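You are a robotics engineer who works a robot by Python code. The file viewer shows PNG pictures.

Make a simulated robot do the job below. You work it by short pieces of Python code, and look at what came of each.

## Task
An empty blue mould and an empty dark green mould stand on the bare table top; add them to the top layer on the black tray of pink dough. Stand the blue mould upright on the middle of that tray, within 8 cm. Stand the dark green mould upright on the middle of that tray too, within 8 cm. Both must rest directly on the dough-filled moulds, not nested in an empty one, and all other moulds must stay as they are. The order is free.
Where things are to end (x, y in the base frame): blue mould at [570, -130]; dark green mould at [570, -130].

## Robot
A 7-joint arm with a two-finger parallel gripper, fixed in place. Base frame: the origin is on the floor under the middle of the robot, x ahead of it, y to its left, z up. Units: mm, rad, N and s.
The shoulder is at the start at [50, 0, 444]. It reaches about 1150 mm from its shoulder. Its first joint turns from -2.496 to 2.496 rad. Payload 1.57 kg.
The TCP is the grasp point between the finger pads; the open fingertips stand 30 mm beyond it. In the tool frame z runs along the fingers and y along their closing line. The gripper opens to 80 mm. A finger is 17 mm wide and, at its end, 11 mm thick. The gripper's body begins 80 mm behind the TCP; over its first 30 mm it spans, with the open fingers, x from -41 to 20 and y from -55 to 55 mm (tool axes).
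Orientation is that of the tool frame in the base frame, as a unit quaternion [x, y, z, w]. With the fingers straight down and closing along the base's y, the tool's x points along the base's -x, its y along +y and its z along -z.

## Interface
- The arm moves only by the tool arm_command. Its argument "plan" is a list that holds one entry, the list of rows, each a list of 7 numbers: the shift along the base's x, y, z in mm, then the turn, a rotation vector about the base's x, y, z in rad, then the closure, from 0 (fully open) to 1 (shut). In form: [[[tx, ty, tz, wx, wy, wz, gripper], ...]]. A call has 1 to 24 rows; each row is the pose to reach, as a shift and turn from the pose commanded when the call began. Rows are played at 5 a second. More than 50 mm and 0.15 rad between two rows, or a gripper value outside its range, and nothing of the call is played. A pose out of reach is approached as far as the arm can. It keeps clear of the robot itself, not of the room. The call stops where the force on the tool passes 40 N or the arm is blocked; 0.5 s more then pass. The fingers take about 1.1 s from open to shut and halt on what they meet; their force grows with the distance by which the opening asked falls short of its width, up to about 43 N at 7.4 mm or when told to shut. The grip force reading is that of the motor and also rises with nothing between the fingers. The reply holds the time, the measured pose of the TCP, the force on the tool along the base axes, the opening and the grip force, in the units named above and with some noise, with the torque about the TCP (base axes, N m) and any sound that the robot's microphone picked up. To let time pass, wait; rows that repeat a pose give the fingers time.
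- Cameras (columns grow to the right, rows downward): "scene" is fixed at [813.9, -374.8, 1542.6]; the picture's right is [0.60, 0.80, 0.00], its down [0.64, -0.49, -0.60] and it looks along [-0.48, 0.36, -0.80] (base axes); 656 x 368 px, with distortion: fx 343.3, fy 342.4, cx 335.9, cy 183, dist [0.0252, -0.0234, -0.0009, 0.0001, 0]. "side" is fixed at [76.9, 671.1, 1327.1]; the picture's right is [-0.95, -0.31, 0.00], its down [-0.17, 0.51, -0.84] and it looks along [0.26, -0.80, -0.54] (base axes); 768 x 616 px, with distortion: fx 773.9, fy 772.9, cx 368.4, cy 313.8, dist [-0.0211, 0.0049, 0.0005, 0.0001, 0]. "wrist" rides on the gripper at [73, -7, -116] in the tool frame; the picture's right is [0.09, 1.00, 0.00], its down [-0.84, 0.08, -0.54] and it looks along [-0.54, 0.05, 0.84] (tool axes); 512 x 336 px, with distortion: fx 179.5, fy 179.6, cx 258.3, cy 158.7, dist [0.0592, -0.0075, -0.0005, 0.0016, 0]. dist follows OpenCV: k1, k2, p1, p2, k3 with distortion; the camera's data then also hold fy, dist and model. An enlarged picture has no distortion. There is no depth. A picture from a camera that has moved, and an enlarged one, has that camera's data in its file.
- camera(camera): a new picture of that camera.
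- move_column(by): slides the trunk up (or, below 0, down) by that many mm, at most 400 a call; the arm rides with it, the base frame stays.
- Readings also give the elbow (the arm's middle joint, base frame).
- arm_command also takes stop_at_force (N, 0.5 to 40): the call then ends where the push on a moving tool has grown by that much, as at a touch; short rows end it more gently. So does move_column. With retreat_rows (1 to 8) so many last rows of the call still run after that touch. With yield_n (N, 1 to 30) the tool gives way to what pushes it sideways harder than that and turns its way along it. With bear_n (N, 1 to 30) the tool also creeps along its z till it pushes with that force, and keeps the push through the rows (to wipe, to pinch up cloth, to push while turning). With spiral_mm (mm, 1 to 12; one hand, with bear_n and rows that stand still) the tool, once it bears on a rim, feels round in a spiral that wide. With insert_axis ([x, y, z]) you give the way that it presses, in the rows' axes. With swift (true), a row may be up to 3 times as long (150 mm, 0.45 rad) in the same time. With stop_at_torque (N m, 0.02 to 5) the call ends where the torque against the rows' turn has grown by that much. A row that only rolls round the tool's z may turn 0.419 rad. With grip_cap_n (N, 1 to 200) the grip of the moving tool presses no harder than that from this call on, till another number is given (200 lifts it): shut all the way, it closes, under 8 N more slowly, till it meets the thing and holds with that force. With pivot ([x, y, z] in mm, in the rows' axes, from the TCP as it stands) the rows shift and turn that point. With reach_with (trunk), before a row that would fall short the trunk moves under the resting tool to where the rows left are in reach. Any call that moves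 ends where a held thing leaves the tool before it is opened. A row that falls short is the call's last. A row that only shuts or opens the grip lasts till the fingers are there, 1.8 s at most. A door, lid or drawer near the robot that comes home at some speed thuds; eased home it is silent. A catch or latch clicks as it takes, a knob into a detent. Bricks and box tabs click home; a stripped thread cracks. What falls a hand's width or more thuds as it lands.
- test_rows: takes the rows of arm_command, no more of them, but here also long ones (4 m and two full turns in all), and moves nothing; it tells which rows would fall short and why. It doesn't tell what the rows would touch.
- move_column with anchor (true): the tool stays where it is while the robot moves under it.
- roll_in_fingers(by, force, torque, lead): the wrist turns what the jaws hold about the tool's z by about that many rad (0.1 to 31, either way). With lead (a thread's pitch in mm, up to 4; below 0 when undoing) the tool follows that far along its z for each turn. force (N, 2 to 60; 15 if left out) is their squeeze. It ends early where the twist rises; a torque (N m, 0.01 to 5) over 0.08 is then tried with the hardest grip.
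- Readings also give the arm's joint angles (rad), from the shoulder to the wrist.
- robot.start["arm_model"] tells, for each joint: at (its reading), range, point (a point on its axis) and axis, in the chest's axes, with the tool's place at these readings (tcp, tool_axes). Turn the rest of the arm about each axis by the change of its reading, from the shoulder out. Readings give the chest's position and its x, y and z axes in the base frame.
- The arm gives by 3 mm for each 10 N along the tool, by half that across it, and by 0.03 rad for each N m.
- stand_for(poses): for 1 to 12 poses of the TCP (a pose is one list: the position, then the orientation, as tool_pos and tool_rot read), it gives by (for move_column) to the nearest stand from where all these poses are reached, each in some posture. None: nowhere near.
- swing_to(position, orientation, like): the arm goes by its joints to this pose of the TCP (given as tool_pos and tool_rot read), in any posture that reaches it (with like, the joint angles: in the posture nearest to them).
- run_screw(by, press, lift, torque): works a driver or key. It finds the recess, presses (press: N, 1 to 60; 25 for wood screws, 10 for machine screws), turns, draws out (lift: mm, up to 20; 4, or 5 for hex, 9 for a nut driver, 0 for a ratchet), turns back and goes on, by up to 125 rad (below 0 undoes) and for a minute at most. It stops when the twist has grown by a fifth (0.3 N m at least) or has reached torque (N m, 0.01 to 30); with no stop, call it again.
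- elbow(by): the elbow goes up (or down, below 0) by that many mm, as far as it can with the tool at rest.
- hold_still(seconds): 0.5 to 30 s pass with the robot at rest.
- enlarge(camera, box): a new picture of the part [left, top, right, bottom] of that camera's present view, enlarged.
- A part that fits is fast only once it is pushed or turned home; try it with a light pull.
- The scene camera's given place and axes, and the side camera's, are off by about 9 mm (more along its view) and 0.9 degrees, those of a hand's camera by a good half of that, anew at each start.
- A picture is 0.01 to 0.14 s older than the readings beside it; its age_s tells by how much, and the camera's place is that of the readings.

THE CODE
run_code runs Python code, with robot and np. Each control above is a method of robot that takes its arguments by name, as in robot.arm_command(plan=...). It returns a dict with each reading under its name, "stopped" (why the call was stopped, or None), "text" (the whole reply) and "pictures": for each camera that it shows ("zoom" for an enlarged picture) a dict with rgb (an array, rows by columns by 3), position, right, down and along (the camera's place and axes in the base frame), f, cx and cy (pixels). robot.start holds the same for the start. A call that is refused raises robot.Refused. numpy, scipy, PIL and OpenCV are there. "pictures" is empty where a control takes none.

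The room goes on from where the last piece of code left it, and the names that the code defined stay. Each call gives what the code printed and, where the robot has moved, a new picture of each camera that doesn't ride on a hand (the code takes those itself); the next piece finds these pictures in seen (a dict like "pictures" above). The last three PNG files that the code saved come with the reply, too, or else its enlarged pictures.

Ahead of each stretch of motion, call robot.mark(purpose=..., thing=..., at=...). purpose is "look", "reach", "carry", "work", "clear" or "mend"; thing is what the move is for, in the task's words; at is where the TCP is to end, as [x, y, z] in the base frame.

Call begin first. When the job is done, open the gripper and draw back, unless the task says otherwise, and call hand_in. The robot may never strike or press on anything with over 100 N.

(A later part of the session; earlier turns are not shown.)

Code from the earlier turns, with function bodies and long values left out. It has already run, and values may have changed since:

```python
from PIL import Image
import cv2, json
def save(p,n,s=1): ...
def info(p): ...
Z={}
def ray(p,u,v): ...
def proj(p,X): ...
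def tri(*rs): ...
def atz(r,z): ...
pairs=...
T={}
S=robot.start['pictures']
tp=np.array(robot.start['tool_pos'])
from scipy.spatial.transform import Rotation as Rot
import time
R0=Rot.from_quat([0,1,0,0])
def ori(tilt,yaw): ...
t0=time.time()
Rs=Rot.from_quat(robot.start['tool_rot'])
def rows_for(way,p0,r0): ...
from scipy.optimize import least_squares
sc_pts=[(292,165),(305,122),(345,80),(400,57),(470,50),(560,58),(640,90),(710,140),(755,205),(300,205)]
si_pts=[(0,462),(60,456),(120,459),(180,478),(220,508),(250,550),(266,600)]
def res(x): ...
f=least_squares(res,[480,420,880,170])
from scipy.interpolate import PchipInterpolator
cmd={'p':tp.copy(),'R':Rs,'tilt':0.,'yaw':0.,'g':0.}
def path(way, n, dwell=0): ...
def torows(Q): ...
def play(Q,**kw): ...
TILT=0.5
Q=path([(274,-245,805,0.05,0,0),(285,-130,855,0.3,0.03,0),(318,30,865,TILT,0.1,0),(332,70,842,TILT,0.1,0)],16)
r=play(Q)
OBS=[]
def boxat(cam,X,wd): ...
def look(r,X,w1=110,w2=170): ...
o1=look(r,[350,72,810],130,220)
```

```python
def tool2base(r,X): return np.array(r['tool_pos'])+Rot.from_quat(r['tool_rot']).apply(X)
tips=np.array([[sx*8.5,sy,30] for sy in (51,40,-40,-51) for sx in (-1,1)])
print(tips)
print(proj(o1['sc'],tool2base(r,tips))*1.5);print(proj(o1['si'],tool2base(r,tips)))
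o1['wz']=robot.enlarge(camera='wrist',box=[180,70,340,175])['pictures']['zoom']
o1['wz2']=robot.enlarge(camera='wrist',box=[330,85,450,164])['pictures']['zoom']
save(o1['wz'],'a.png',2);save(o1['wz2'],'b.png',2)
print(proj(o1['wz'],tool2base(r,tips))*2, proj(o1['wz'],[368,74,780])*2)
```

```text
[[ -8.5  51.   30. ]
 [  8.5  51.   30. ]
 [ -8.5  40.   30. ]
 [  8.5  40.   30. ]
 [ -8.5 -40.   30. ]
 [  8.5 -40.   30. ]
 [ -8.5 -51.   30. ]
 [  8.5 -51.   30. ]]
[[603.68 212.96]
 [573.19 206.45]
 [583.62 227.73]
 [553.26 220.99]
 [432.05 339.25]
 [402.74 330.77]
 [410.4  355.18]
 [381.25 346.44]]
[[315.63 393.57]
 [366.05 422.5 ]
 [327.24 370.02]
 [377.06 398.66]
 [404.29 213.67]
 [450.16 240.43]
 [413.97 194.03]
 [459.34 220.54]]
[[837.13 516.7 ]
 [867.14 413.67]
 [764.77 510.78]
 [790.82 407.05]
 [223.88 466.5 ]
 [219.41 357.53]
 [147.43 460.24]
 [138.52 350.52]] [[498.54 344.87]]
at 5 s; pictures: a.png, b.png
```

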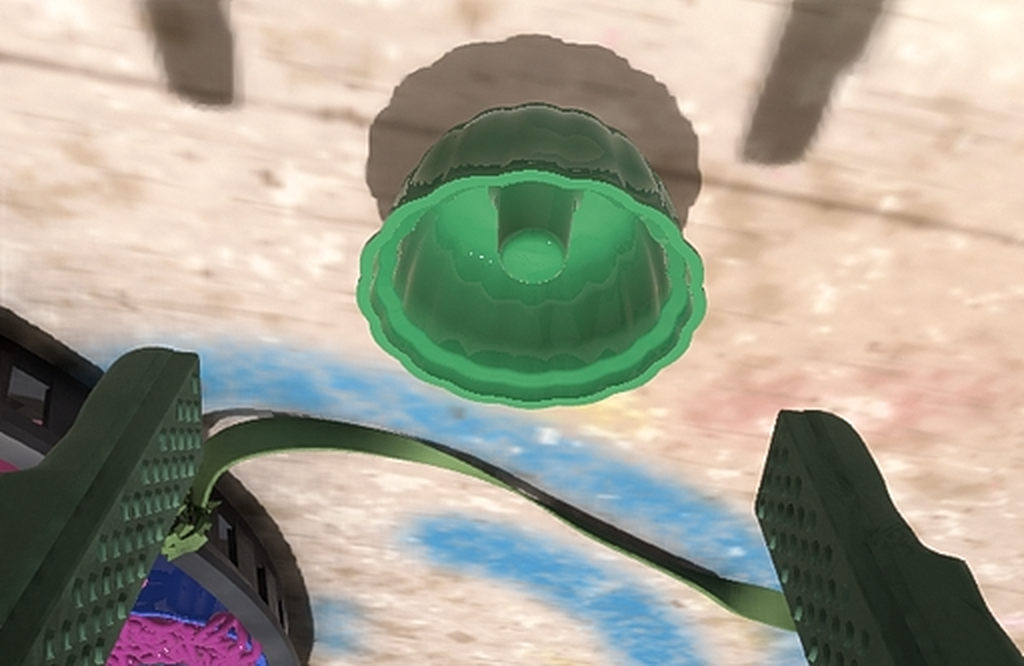

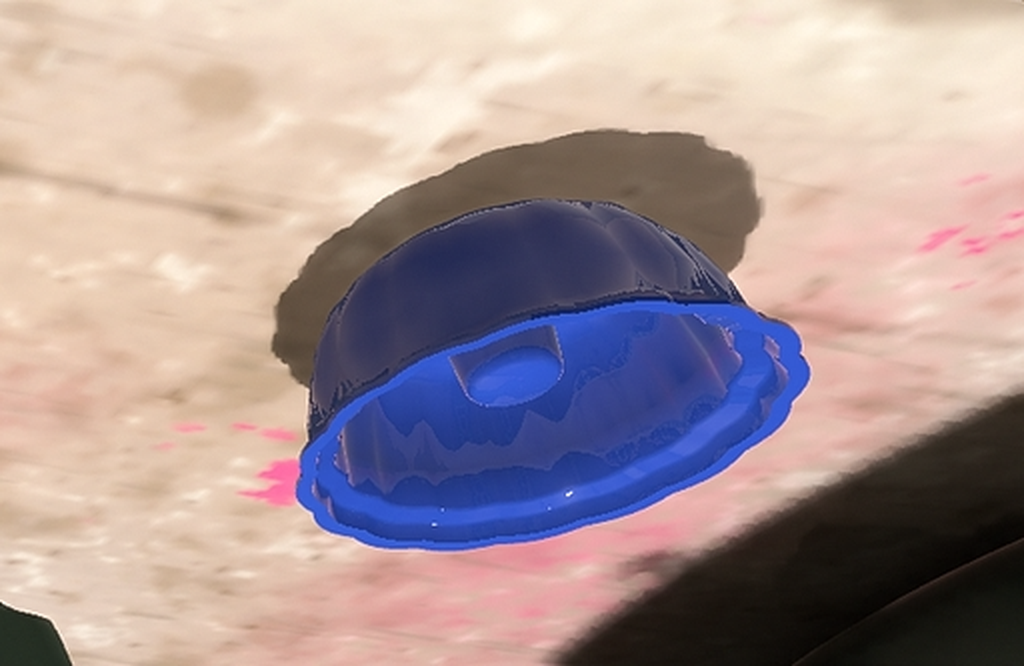

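```python
def corr(p,c):
    q=dict(p);A=np.array([p['right'],p['down'],p['along']]).T
    A2=A@Rot.from_rotvec(c[3:]).as_matrix()
    q['position']=np.array(p['position'])+A@c[:3];q['right'],q['down'],q['along']=A2.T;return q
r1=o1['r']
known=[] # cam idx, pic, X, uv
for X,uv in [((-8.5,40,30),(595,243)),((8.5,40,30),(566,235)),((-8.5,-40,30),(441,357))]: known.append((0,o1['sc'],tool2base(r1,X),np.array(uv)/1.5,0.8))
for X,uv in [((-8.5,50,30),(322,361)),((8.5,50,30),(372,389)),((-8.5,-40,30),(406,186))]: known.append((1,o1['si'],tool2base(r1,X),np.array(uv),0.8))
for X,uv in [((-8.5,50,30),(338,563)),((8.5,50,30),(397,572)),((8.5,-40,30),(465,416))]: known.append((1,Z['si_h'],tool2base(robot.start,X),np.array(uv),1.0))
for X,uv in [((8.5,40,30),(779,409)),((-8.5,40,30),(754,510)),((8.5,-40,30),(199,352))]: known.append((2,o1['wz'],tool2base(r1,X),np.array(uv)/2,0.6))
ptsobs={k:[(0,Z['sc_tray'],a,1.2),(1,Z['si_tray'],b,1.2)] for k,(a,b) in pairs.items()}
ptsobs['gpost']=[(0,Z['sc_m'],(293/1.5,402/1.5),.6),(1,Z['si_g'],(387,320),.6),(2,o1['wz'],(533/2,255/2),.6)]
ptsobs['bpost']=[(0,Z['sc_m'],(624/1.5,186/1.5),.6),(1,Z['si_b'],(372,348),.6),(2,o1['wz2'],(515/2,376/2),.6)]
circ={'g':[(2,o1['wz'],np.array([(357,287),(372,240),(430,195),(535,170),(640,201),(690,243),(706,292),(680,350),(610,393),(535,408),(450,392),(385,347)])/2),
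 (1,Z['si_g'],np.array([(226,296),(246,236),(300,193),(385,177),(470,191),(520,224),(542,272),(525,322),(465,365),(380,381),(300,371),(250,342)])),
 (0,Z['sc_m'],np.array([(205,380),(222,335),(292,310),(355,328),(387,378),(365,428),(298,452),(232,432)])/1.5)],
 'b':[(2,o1['wz2'],np.array([(297,490),(310,445),(380,387),(470,340),(560,312),(650,299),(740,306),(790,330),(808,372),(780,425),(700,477),(600,520),(450,549),(350,538)])/2),
 (1,Z['si_b'],np.array([(250,210),(310,181),(385,168),(460,180),(515,212),(545,255),(551,300),(530,358),(480,405),(420,432)])),
 (0,Z['sc_m'],np.array([(542,160),(565,120),(625,103),(685,122),(718,172),(695,213),(635,231),(570,210)])/1.5)]}
init={k:T[k][0] for k in pairs};init.update(gpost=[368,74,770],bpost=[364,223,770],g=[368,74,780],b=[364,223,780])
def perp(p,c,uv,X):
    o,d=ray(corr(p,c),*uv);return np.cross(X-o,d)
def BA():
    names=list(ptsobs)+list(circ)
    def res(x):
        C=x[:18].reshape(3,6)*[1,1,1,1e-3,1e-3,1e-3];Rr=x[18];P=dict(zip(names,x[19:].reshape(-1,3)));out=[]
        for i,s in enumerate((1,1,.6)): out+=list(C[i]/(s*np.array([5,5,8,.01,.01,.01])))
        for i,p,X,uv,s in known: out+=list(perp(p,C[i],uv,X)/s)
        for k,ob in ptsobs.items():
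            for i,p,uv,s in ob: out+=list(perp(p,C[i],uv,P[k])/s)
        for k,ob in circ.items():
            for i,p,uvs in ob:
                q=corr(p,C[i])
                out+=[(np.linalg.norm(atz(ray(q,*uv),P[k][2])[:2]-P[k][:2])-Rr)/1.0 for uv in uvs]
        zs=np.array([P[k][2] for k in pairs if k[:2]!='F_']);out+=list((zs-zs.mean())/1.0)
        out.append((P['g'][2]-P['b'][2])/.3)
        return np.array(out)
    f=least_squares(res,np.r_[np.zeros(18),29,np.concatenate([init[k] for k in names])])
    C=f.x[:18].reshape(3,6)*[1,1,1,1e-3,1e-3,1e-3];P=dict(zip(names,f.x[19:].reshape(-1,3)))
    print(f.x[:18].reshape(3,6),'R',f.x[18],'cost',f.cost,'max',np.abs(f.fun).max())
    print(f.fun[18:18+3*len(known)].reshape(-1,3))
    for k in P: print(k,P[k])
    return C,P
C,P=BA()
```

```text
[[  0.57  -4.03   4.01   2.9   -4.99   4.24]
 [ -9.5    4.23 -12.9   -4.01  11.34  -2.78]
 [  1.63  -0.31   0.74  -3.41   2.18  -6.91]] R 29.427297584893868 cost 19.768562587935808 max 1.8994191390368649
[[ 0.04  0.2   0.11]
 [ 0.84  0.33 -0.33]
 [-0.85  0.33  0.71]
 [ 0.27  0.12  0.01]
 [ 0.05  0.16 -0.15]
 [-0.36 -0.06 -0.12]
 [ 1.37 -0.44  1.09]
 [ 0.85  0.06  0.17]
 [-0.35 -0.04 -0.03]
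 [ 0.21 -0.53 -0.06]
 [ 0.12  0.14  0.27]
 [-0.77 -0.06 -1.02]]
mint_near [529.9  -27.02 841.97]
pink1 [589.04 -35.18 842.41]
mint2 [654.47 -40.83 841.8 ]
mint3 [ 681.08 -110.51  841.92]
yel1 [ 663.08 -175.36  842.04]
mint4 [ 630.14 -225.79  842.01]
pink2 [ 567.82 -221.62  842.14]
pink3 [ 543.41 -282.47  842.55]
yel2 [ 506.56 -224.51  842.47]
pink4 [ 468.21 -173.59  842.53]
F_mint [ 553.54 -106.5   811.82]
F_dgreen [ 570.16 -164.57  811.07]
F_blue [ 613.14 -122.46  811.27]
F_blue2 [495.14 -92.62 812.01]
F_yel [475.56 -28.6  810.62]
F_pink [435.91 -78.5  811.35]
F_yel2 [ 401.72 -126.79  813.21]
F_yel3 [ 622.97 -186.68  812.01]
gpost [361.3   79.66 765.33]
bpost [358.38 230.56 765.94]
g [361.27  79.79 776.3 ]
b [358.67 230.59 776.38]
at 5 s; pictures: none, as the robot has not moved
```

```python
off=np.array(r['tool_pos'])-cmd['p'];print(off)
def tcp_for(rim,yaw): return np.array(rim)+[0,0,-2]-ori(TILT,yaw).apply([0,0,14])
G=tcp_for(P['g'],0.1);print(G)
Gc=G-off*0.8
mid=Gc-ori(TILT,.1).apply([0,0,28])
Q=path([tuple(mid)+(TILT,.1,0),tuple(Gc)+(TILT,.1,0)],7)
robot.mark(purpose='reach',thing='dark green mould',at=[float(a) for a in G])
r=play(Q)
o2=look(r,P['g'],110,150)
def inTool(r,X): return Rot.from_quat(r['tool_rot']).inv().apply(np.array(X)-r['tool_pos'])
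print(inTool(r,P['g']))
o2['wz']=robot.enlarge(camera='wrist',box=[180,95,340,200])['pictures']['zoom'];save(o2['wz'],'w.png',2)
```

```text
[ 1.3  0.9 -2.4]
[354.59  79.12 786.59]
t: 6.8
tool_pos: [355.5, 81.1, 790.1]
tool_rot: [-0.05, 0.967, 0.01, 0.249]
force: [0.2, 1.9, 6.8]
wrist_torque: [-0.32, -0.05, 0.03]
grip_width: 79.9
gripper_force: 0.0
joint angles: [-0.237, -0.168, -0.105, 0.494, 0.154, 0.391, 0.056]
elbow: [-6.8, 33.0, 1027.9]
joints allow a turn about the tool's z of: [0.0, -4.189]
trunk travel left (down, up): [-164.0, 46.0]
chest position: [-1.1, 1.0, 530.3]
chest axes: [[1.0, 0.0001, 0.0011], [-0.0001, 1.0, -0.0014], [-0.0011, 0.0014, 1.0]]
[ 1.75 -1.82 14.8 ]
at 7 s; pictures: scene, side, sc.png, si.png, w.png
```

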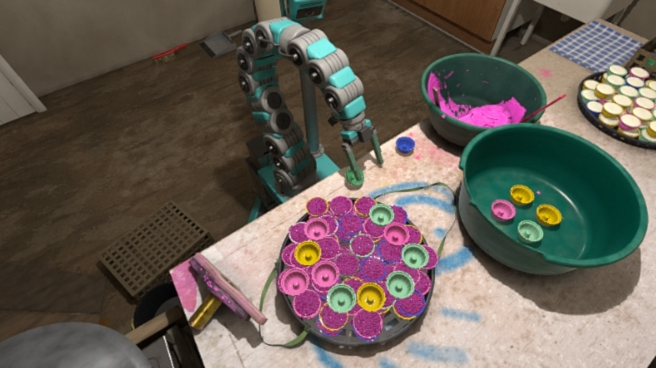

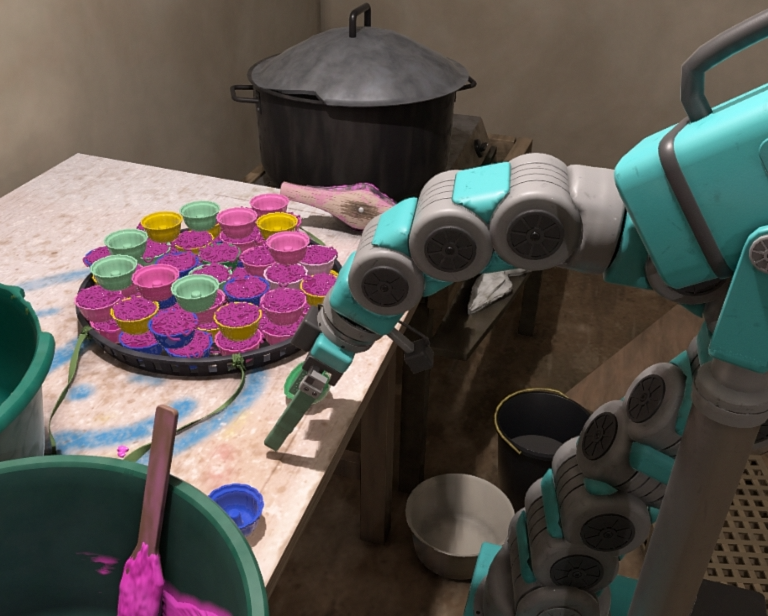

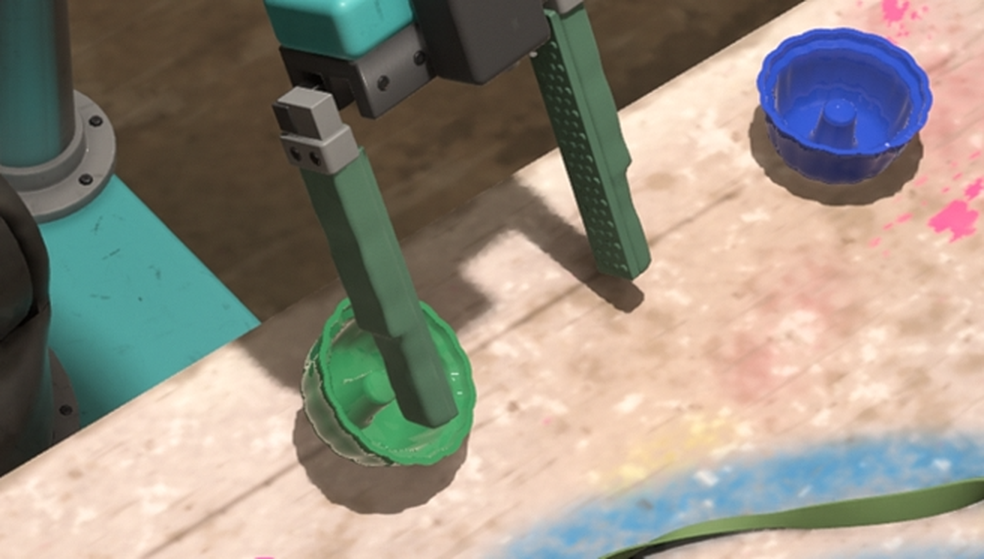

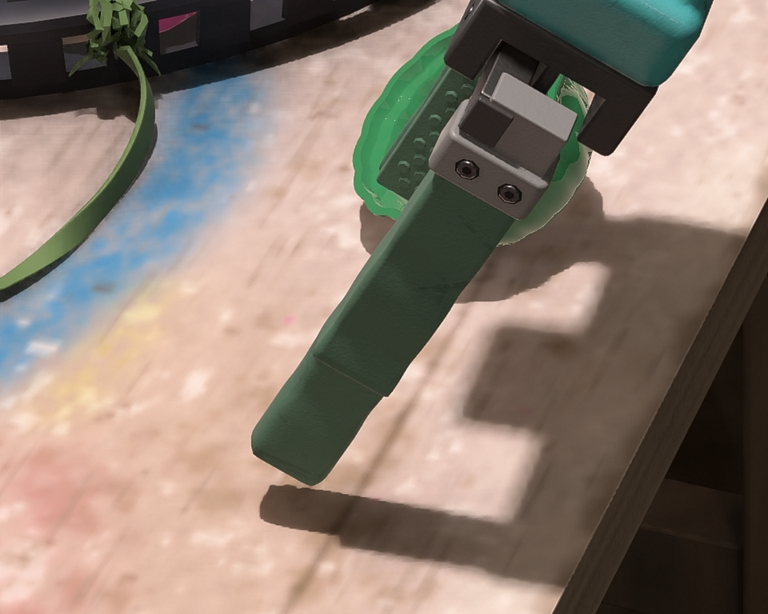

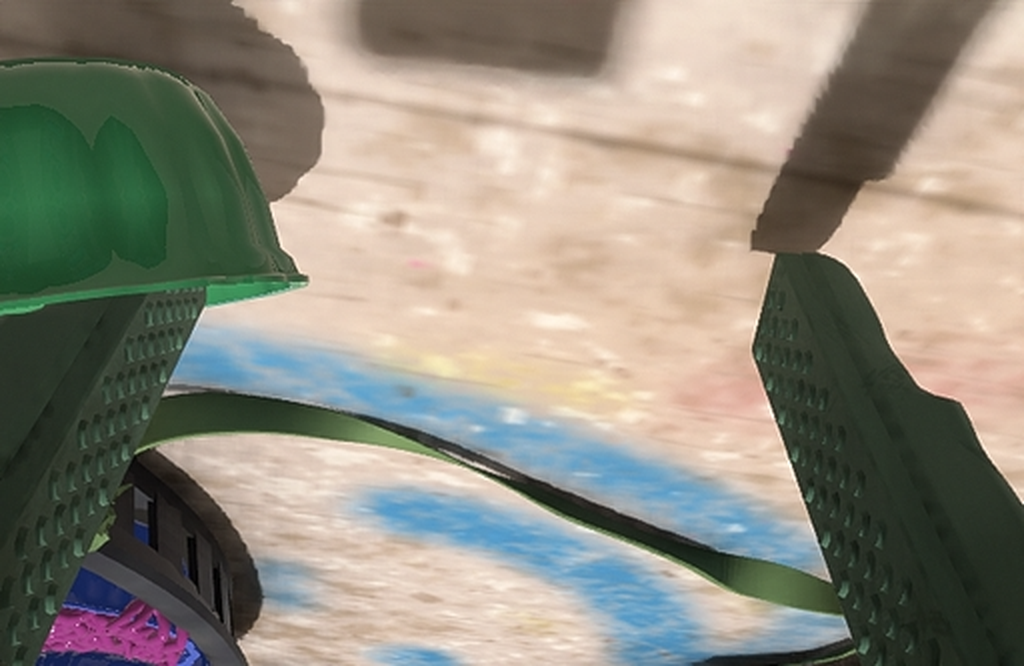

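```python
print(Q)
o2['wz3']=robot.enlarge(camera='wrist',box=[110,70,290,188])['pictures']['zoom'];save(o2['wz3'],'a.png',2)
save(o2['w'],'b.png',2)
o2['scz']=robot.enlarge(camera='scene',box=boxat('scene',[355,35,765],70))['pictures']['zoom'];save(o2['scz'],'c.png',1.5)
print(robot.camera(camera='wrist')['text'])
AM=robot.start['arm_model']
def fk(q):
    p=np.array(AM['tcp'],float);R=Rot.identity()
    for i in range(6,-1,-1):
        Ri=Rot.from_rotvec(np.array(AM['axis'][i])*(q[i]-AM['at'][i]));a=np.array(AM['point'][i])
        p=a+Ri.apply(p-a);R=Ri*R
    return p+[0,0,529],R
qa=np.array(o1['r']['joint angles']);qb=np.array(o2['r']['joint angles'])
for s in np.linspace(0,1,5): print(fk(qa+s*(qb-qa))[0])
for i in range(7):
    q=qa.copy();q[i]=qb[i];print(i+1,fk(q)[0]-fk(qa)[0])
```

```text
[[332.67  71.23 838.25   0.5    0.1    0.  ]
 [334.85  73.98 829.14   0.5    0.1    0.  ]
 [337.95  76.24 819.25   0.5    0.1    0.  ]
 [341.61  77.35 809.58   0.5    0.1    0.  ]
 [346.31  78.03 800.14   0.5    0.1    0.  ]
 [351.34  78.36 791.83   0.5    0.1    0.  ]
 [353.55  78.4  788.51   0.5    0.1    0.  ]]
taken
[338.26  71.22 839.47]
[337.8   73.97 826.78]
[336.7   76.4  814.22]
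[334.97  78.5  801.83]
[332.65  80.24 789.65]
1 [-6.82 23.38  0.  ]
2 [ 3.39  0.53 -6.38]
3 [ 1.17 -5.34 -0.58]
4 [-44.65 -12.33 -61.53]
5 [-0.07  0.62 -0.  ]
6 [36.84  4.36 25.59]
7 [ 0. -0.  0.]
at 7 s; pictures: a.png, b.png, c.png
```

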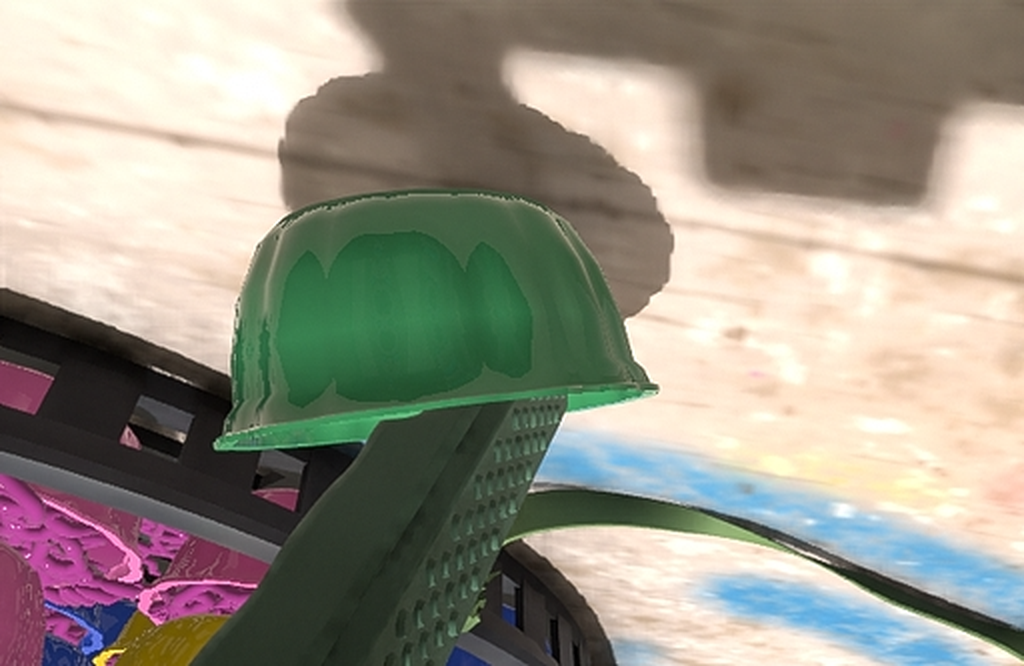

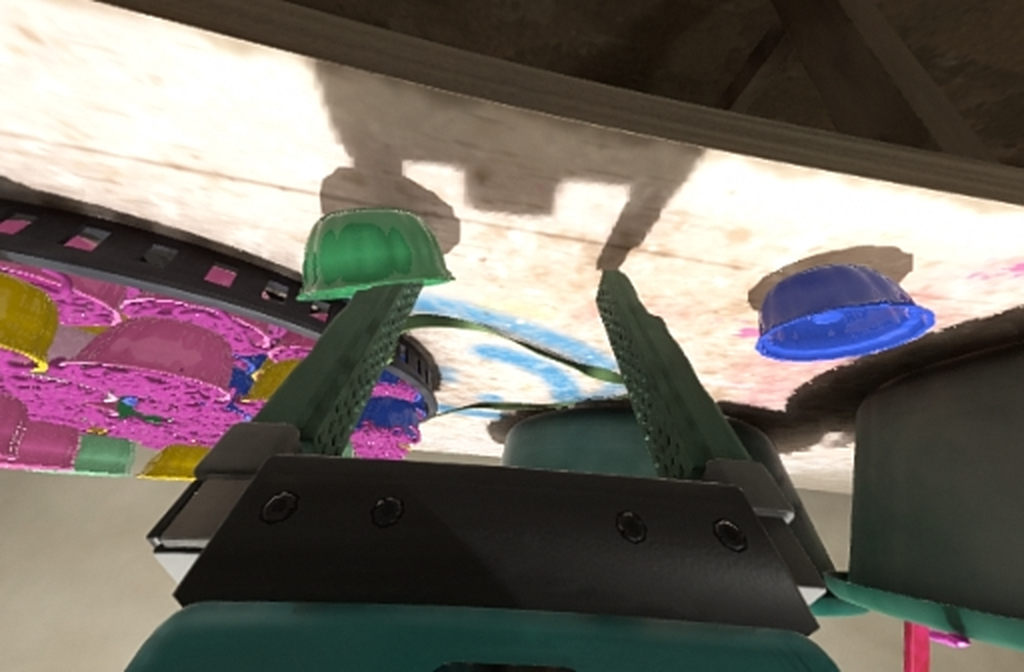

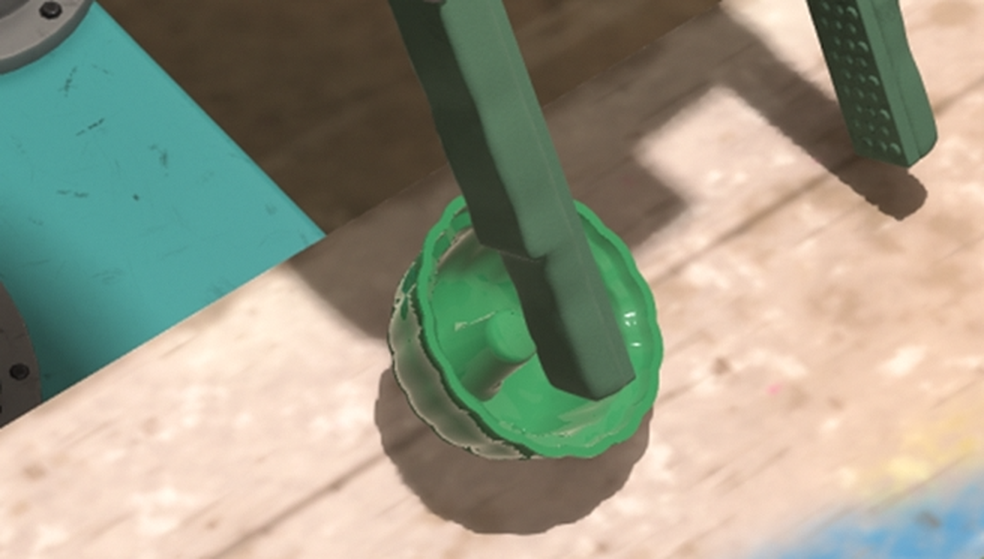

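```python
e=cmd['p']+[-14,-3,40]
Q=path([tuple(cmd['p']+[-4,-1,16])+(TILT,.1,0),tuple(e)+(TILT,.1,0)],10)
robot.mark(purpose='mend',thing='dark green mould',at=[float(a) for a in e])
r=play(Q)
o3=look(r,[355,40,780],110,170)
```

```text
t: 9.0
tool_pos: [339.4, 75.9, 829.5]
tool_rot: [-0.048, 0.968, 0.014, 0.248]
force: [-0.3, 0.0, 0.1]
wrist_torque: [0.0, 0.01, 0.02]
grip_width: 80.1
gripper_force: 0.1
joint angles: [-0.199, -0.173, -0.087, 0.457, 0.134, 0.443, 0.054]
elbow: [-20.9, 28.6, 1041.4]
joints allow a turn about the tool's z of: [0.0, -4.189]
trunk travel left (down, up): [-164.0, 46.0]
chest position: [-0.9, 0.8, 530.1]
chest axes: [[1.0, 0.0, 0.0008], [0.0, 1.0, -0.0011], [-0.0008, 0.0011, 1.0]]
at 9 s; pictures: scene, side, w.png, sc.png, si.png
```

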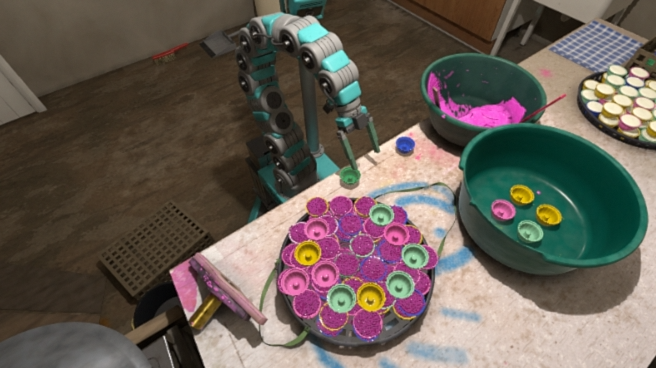

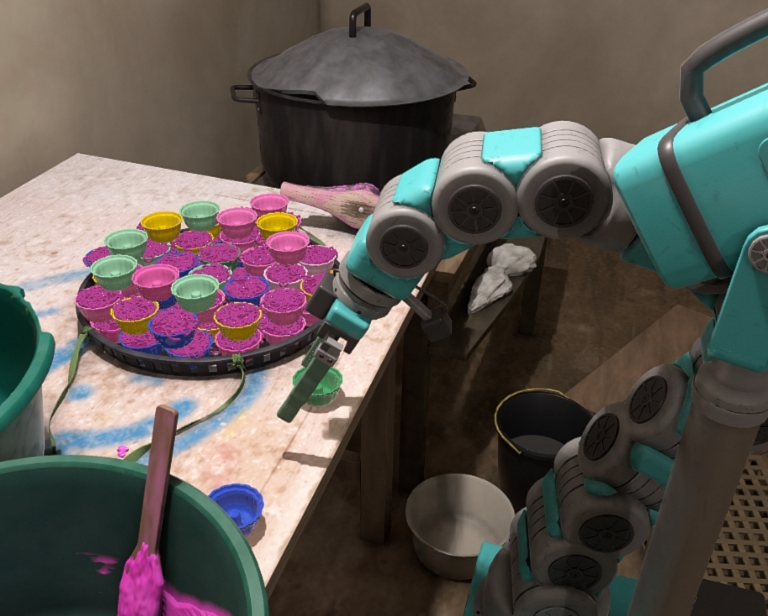

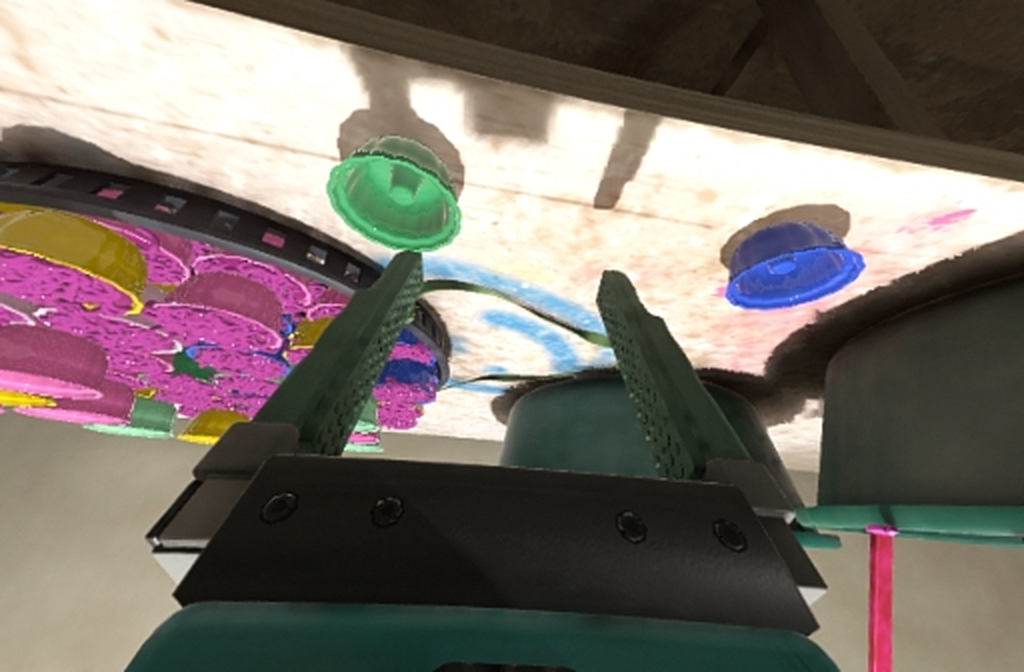

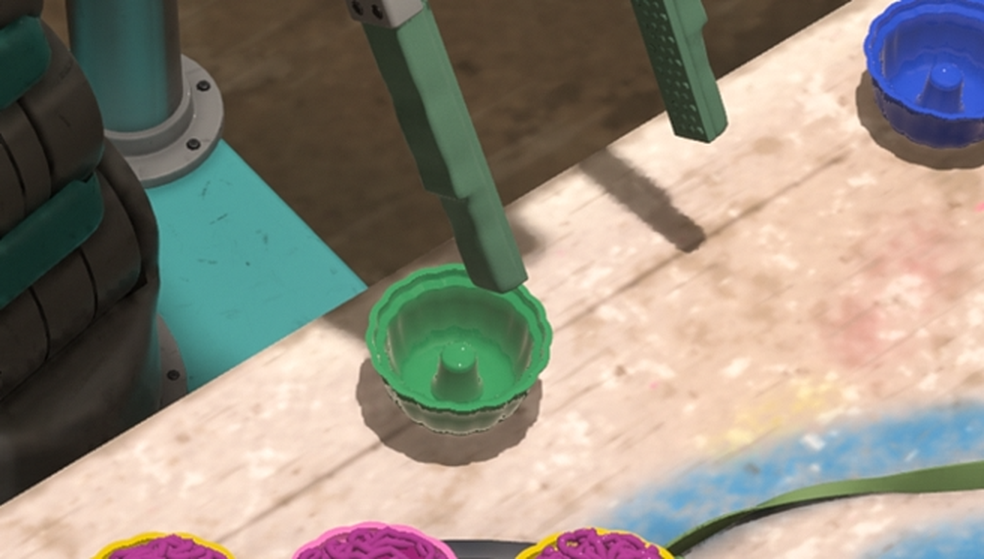

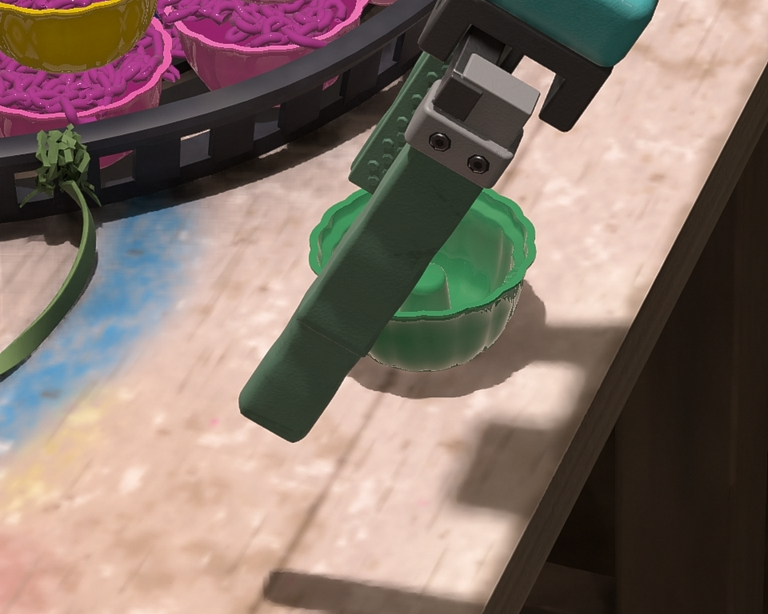

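```python
Xp,e_=tri(ray(corr(o3['sc'],C[0]),458/1.5,355/1.5),ray(corr(o3['w'],C[2]),401/2,190/2))
Xr,e2=tri(ray(corr(o3['sc'],C[0]),459.5/1.5,337/1.5),ray(corr(o3['si'],C[1]),423,249))
print(Xp,e_,Xr,e2, atz(ray(corr(o3['sc'],C[0]),458/1.5,355/1.5),765.4))
# tray outline
for u,v in [(240,372),(300,352),(335,322)]: print(atz(ray(corr(S['side'],C[1]),u,v),755))
```

```text
[351.24  22.03 765.48] [0.3, 0.3] [351.95  22.02 775.69] [0.1, 0.1] [351.3   22.38 765.4 ]
[457.98  11.92 755.  ]
[404.05 -50.35 755.  ]
[ 385.36 -129.62  755.  ]
at 9 s; pictures: none, as the robot has not moved
```

```python
Pg=np.array([351.4,22.1,776.3])
YG=0.05
G=tcp_for(Pg,YG);print(G)
pre=G-ori(TILT,YG).apply([0,0,34])
Q=path([(331,38,827,TILT,YG,0),tuple(pre)+(TILT,YG,0)],7)
robot.mark(purpose='reach',thing='dark green mould',at=[float(a) for a in G])
r=play(Q)
o4=look(r,Pg,110,170)
def rimpts(X,R=29.4): 
    a=np.linspace(0,2*np.pi,40);return np.array(X)+np.c_[R*np.cos(a),R*np.sin(a),0*a]
def overlay(p,c,Xs,n,s=1):
    im=cv2.resize(np.ascontiguousarray(p['rgb']).astype(np.uint8),None,fx=s,fy=s,interpolation=cv2.INTER_CUBIC)
    for X in Xs:
        for u,v in proj(corr(p,c),rimpts(X))*s: cv2.circle(im,(int(u),int(v)),2,(255,255,0),-1)
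    Image.fromarray(im).save(n)
overlay(o4['w'],C[2],[Pg],'w.png',2);overlay(o4['sc'],C[0],[Pg],'sc.png',1.5)
print(inTool(r,Pg))
```

```text
[344.7   21.76 786.59]
t: 10.7
tool_pos: [326.2, 20.5, 816.6]
tool_rot: [-0.027, 0.968, 0.009, 0.25]
force: [-0.3, 0.4, -0.2]
wrist_torque: [0.01, 0.01, -0.01]
grip_width: 80.1
gripper_force: 0.1
joint angles: [-0.066, -0.195, -0.01, 0.482, 0.021, 0.429, 0.005]
elbow: [-35.4, -1.0, 1032.8]
joints allow a turn about the tool's z of: [0.349, -4.014]
trunk travel left (down, up): [-164.0, 46.0]
chest position: [-1.0, 0.7, 530.1]
chest axes: [[1.0, 0.0, 0.0009], [0.0, 1.0, -0.0009], [-0.0009, 0.0009, 1.0]]
[-2.57  0.01 47.49]
at 11 s; pictures: scene, side, si.png, w.png, sc.png
```

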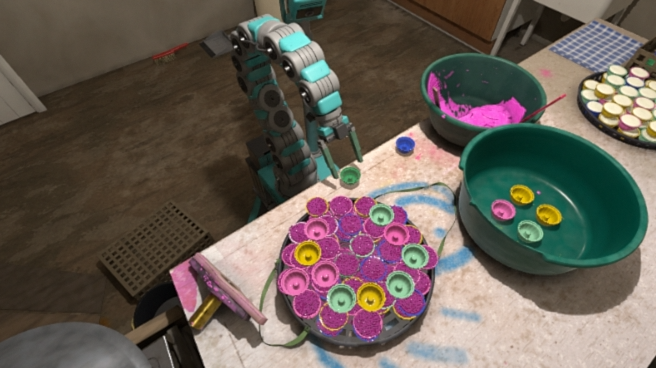

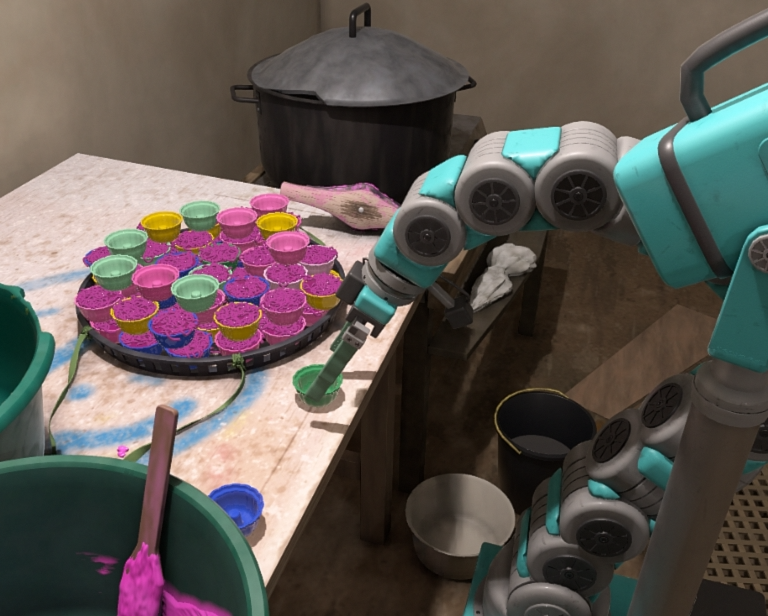

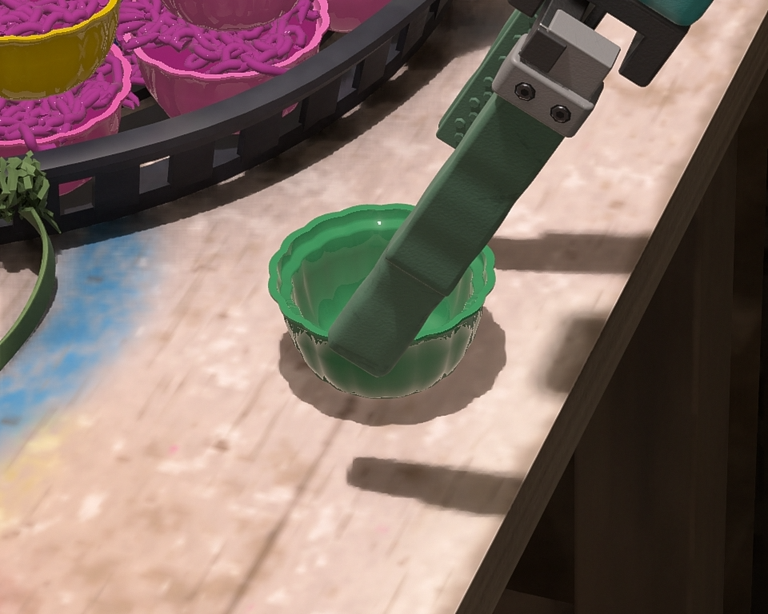

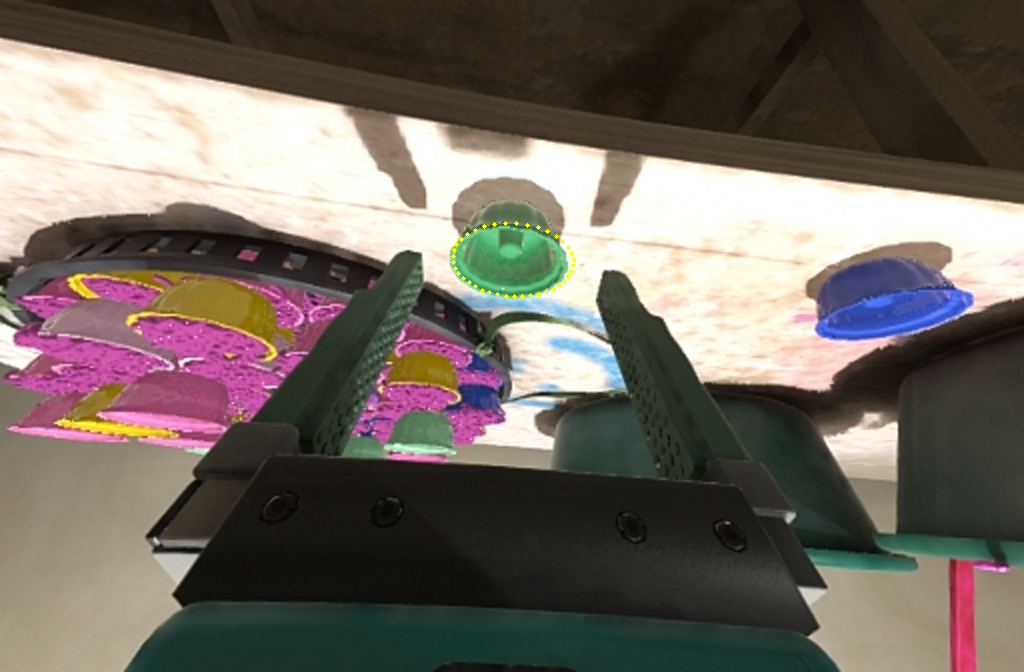

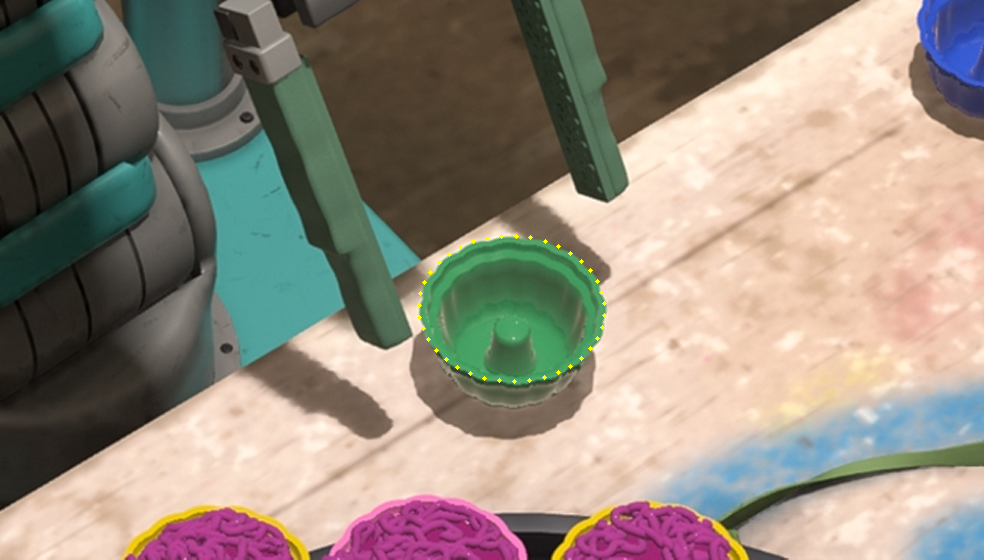

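```python
Q=path([tuple(G+[0,-0.3,0.5])+(TILT,YG,0)],7)
r=play(Q,stop_at_force=4)
o5=look(r,Pg,110,170)
overlay(o5['w'],C[2],[Pg],'w.png',2);overlay(o5['sc'],C[0],[Pg],'sc.png',1.5)
print(inTool(r,Pg))
```

```text
t: 12.6
tool_pos: [343.6, 22.5, 787.6]
tool_rot: [-0.026, 0.968, 0.008, 0.25]
force: [-0.3, -0.3, 0.4]
wrist_torque: [-0.01, -0.04, -0.01]
grip_width: 80.1
gripper_force: 0.1
joint angles: [-0.066, -0.187, -0.01, 0.51, 0.019, 0.387, 0.003]
elbow: [-18.4, -0.4, 1028.0]
joints allow a turn about the tool's z of: [0.349, -4.014]
trunk travel left (down, up): [-164.0, 46.0]
chest position: [-0.9, 0.7, 530.1]
chest axes: [[1.0, 0.0, 0.0007], [0.0, 1.0, -0.001], [-0.0007, 0.001, 1.0]]
[-1.32 -0.85 13.65]
at 13 s; pictures: scene, side, si.png, w.png, sc.png
```

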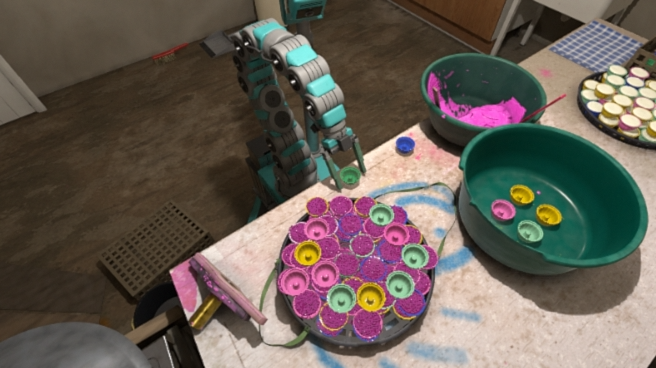

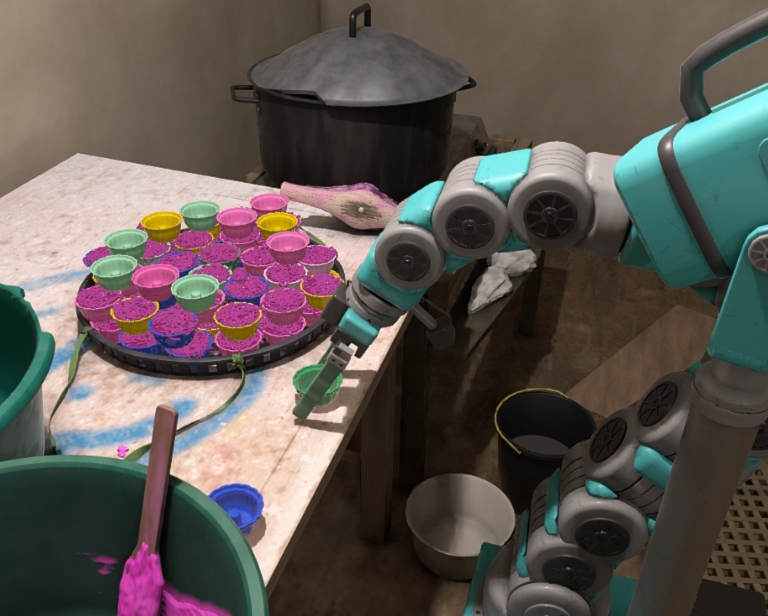

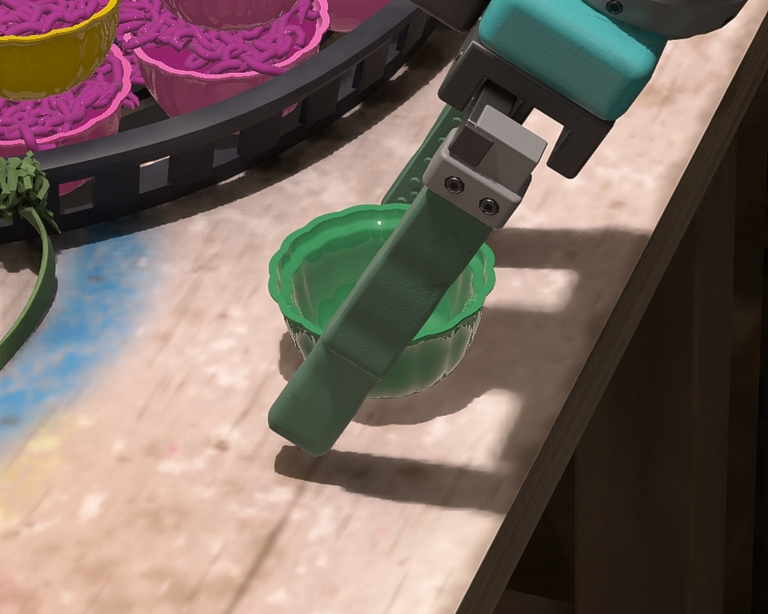

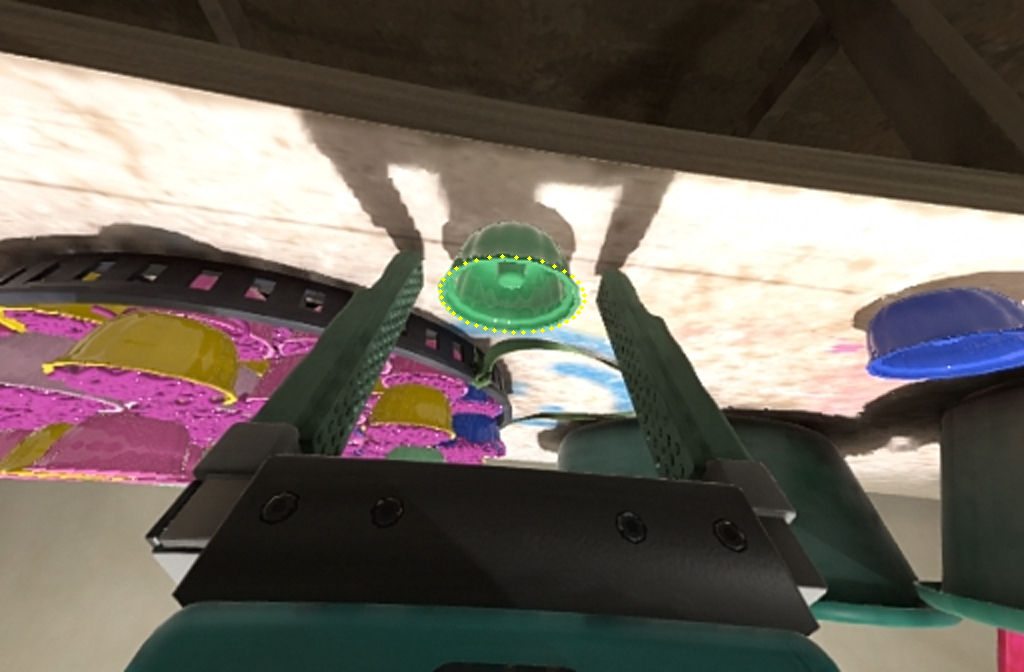

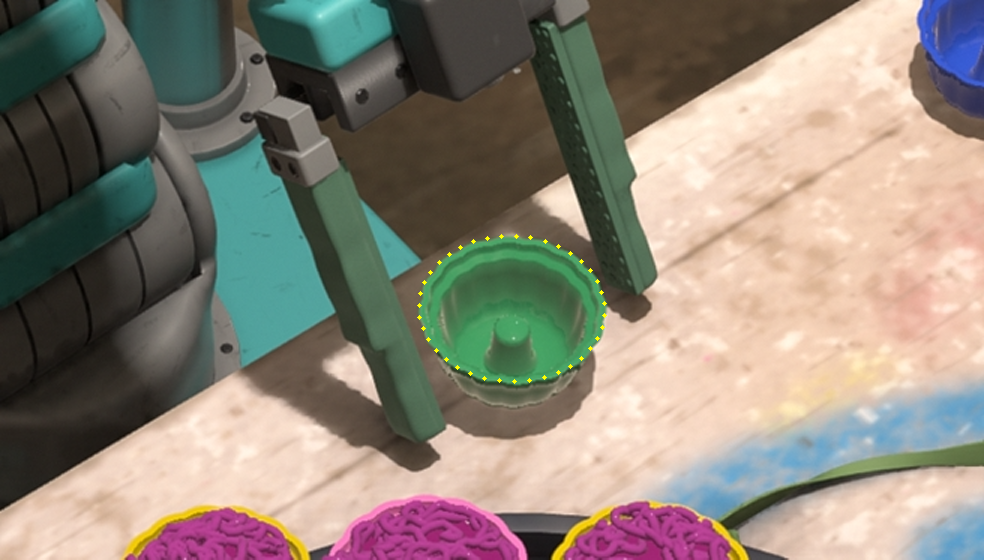

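```python
def here(g): return np.array([list(cmd['p'])+[cmd['tilt'],cmd['yaw'],g]])
r=play(here(1.0),grip_cap_n=9)
o6=look(r,Pg,110,170)
o6['wz']=robot.enlarge(camera='wrist',box=[190,100,325,189])['pictures']['zoom']
overlay(o6['wz'],C[2],[Pg],'w.png',2);overlay(o6['sc'],C[0],[Pg],'sc.png',1.5)
print(inTool(r,Pg))
```

```text
t: 14.7
tool_pos: [345.2, 22.4, 786.8]
tool_rot: [-0.025, 0.968, 0.007, 0.249]
force: [0.7, -0.2, -0.5]
mean force: [0.04, -0.08, 0.26]
wrist_torque: [-0.01, 0.02, 0.01]
grip_width: 58.1
gripper_force: 10.5
joint angles: [-0.07, -0.187, -0.012, 0.508, 0.021, 0.387, 0.003]
elbow: [-18.0, 1.8, 1027.3]
joints allow a turn about the tool's z of: [0.349, -4.014]
trunk travel left (down, up): [-164.0, 46.0]
chest position: [-0.9, 0.7, 530.1]
chest axes: [[1.0, 0.0, 0.0007], [0.0, 1.0, -0.001], [-0.0007, 0.001, 1.0]]
[-0.34 -0.63 12.18]
at 15 s; pictures: scene, side, si.png, w.png, sc.png
```

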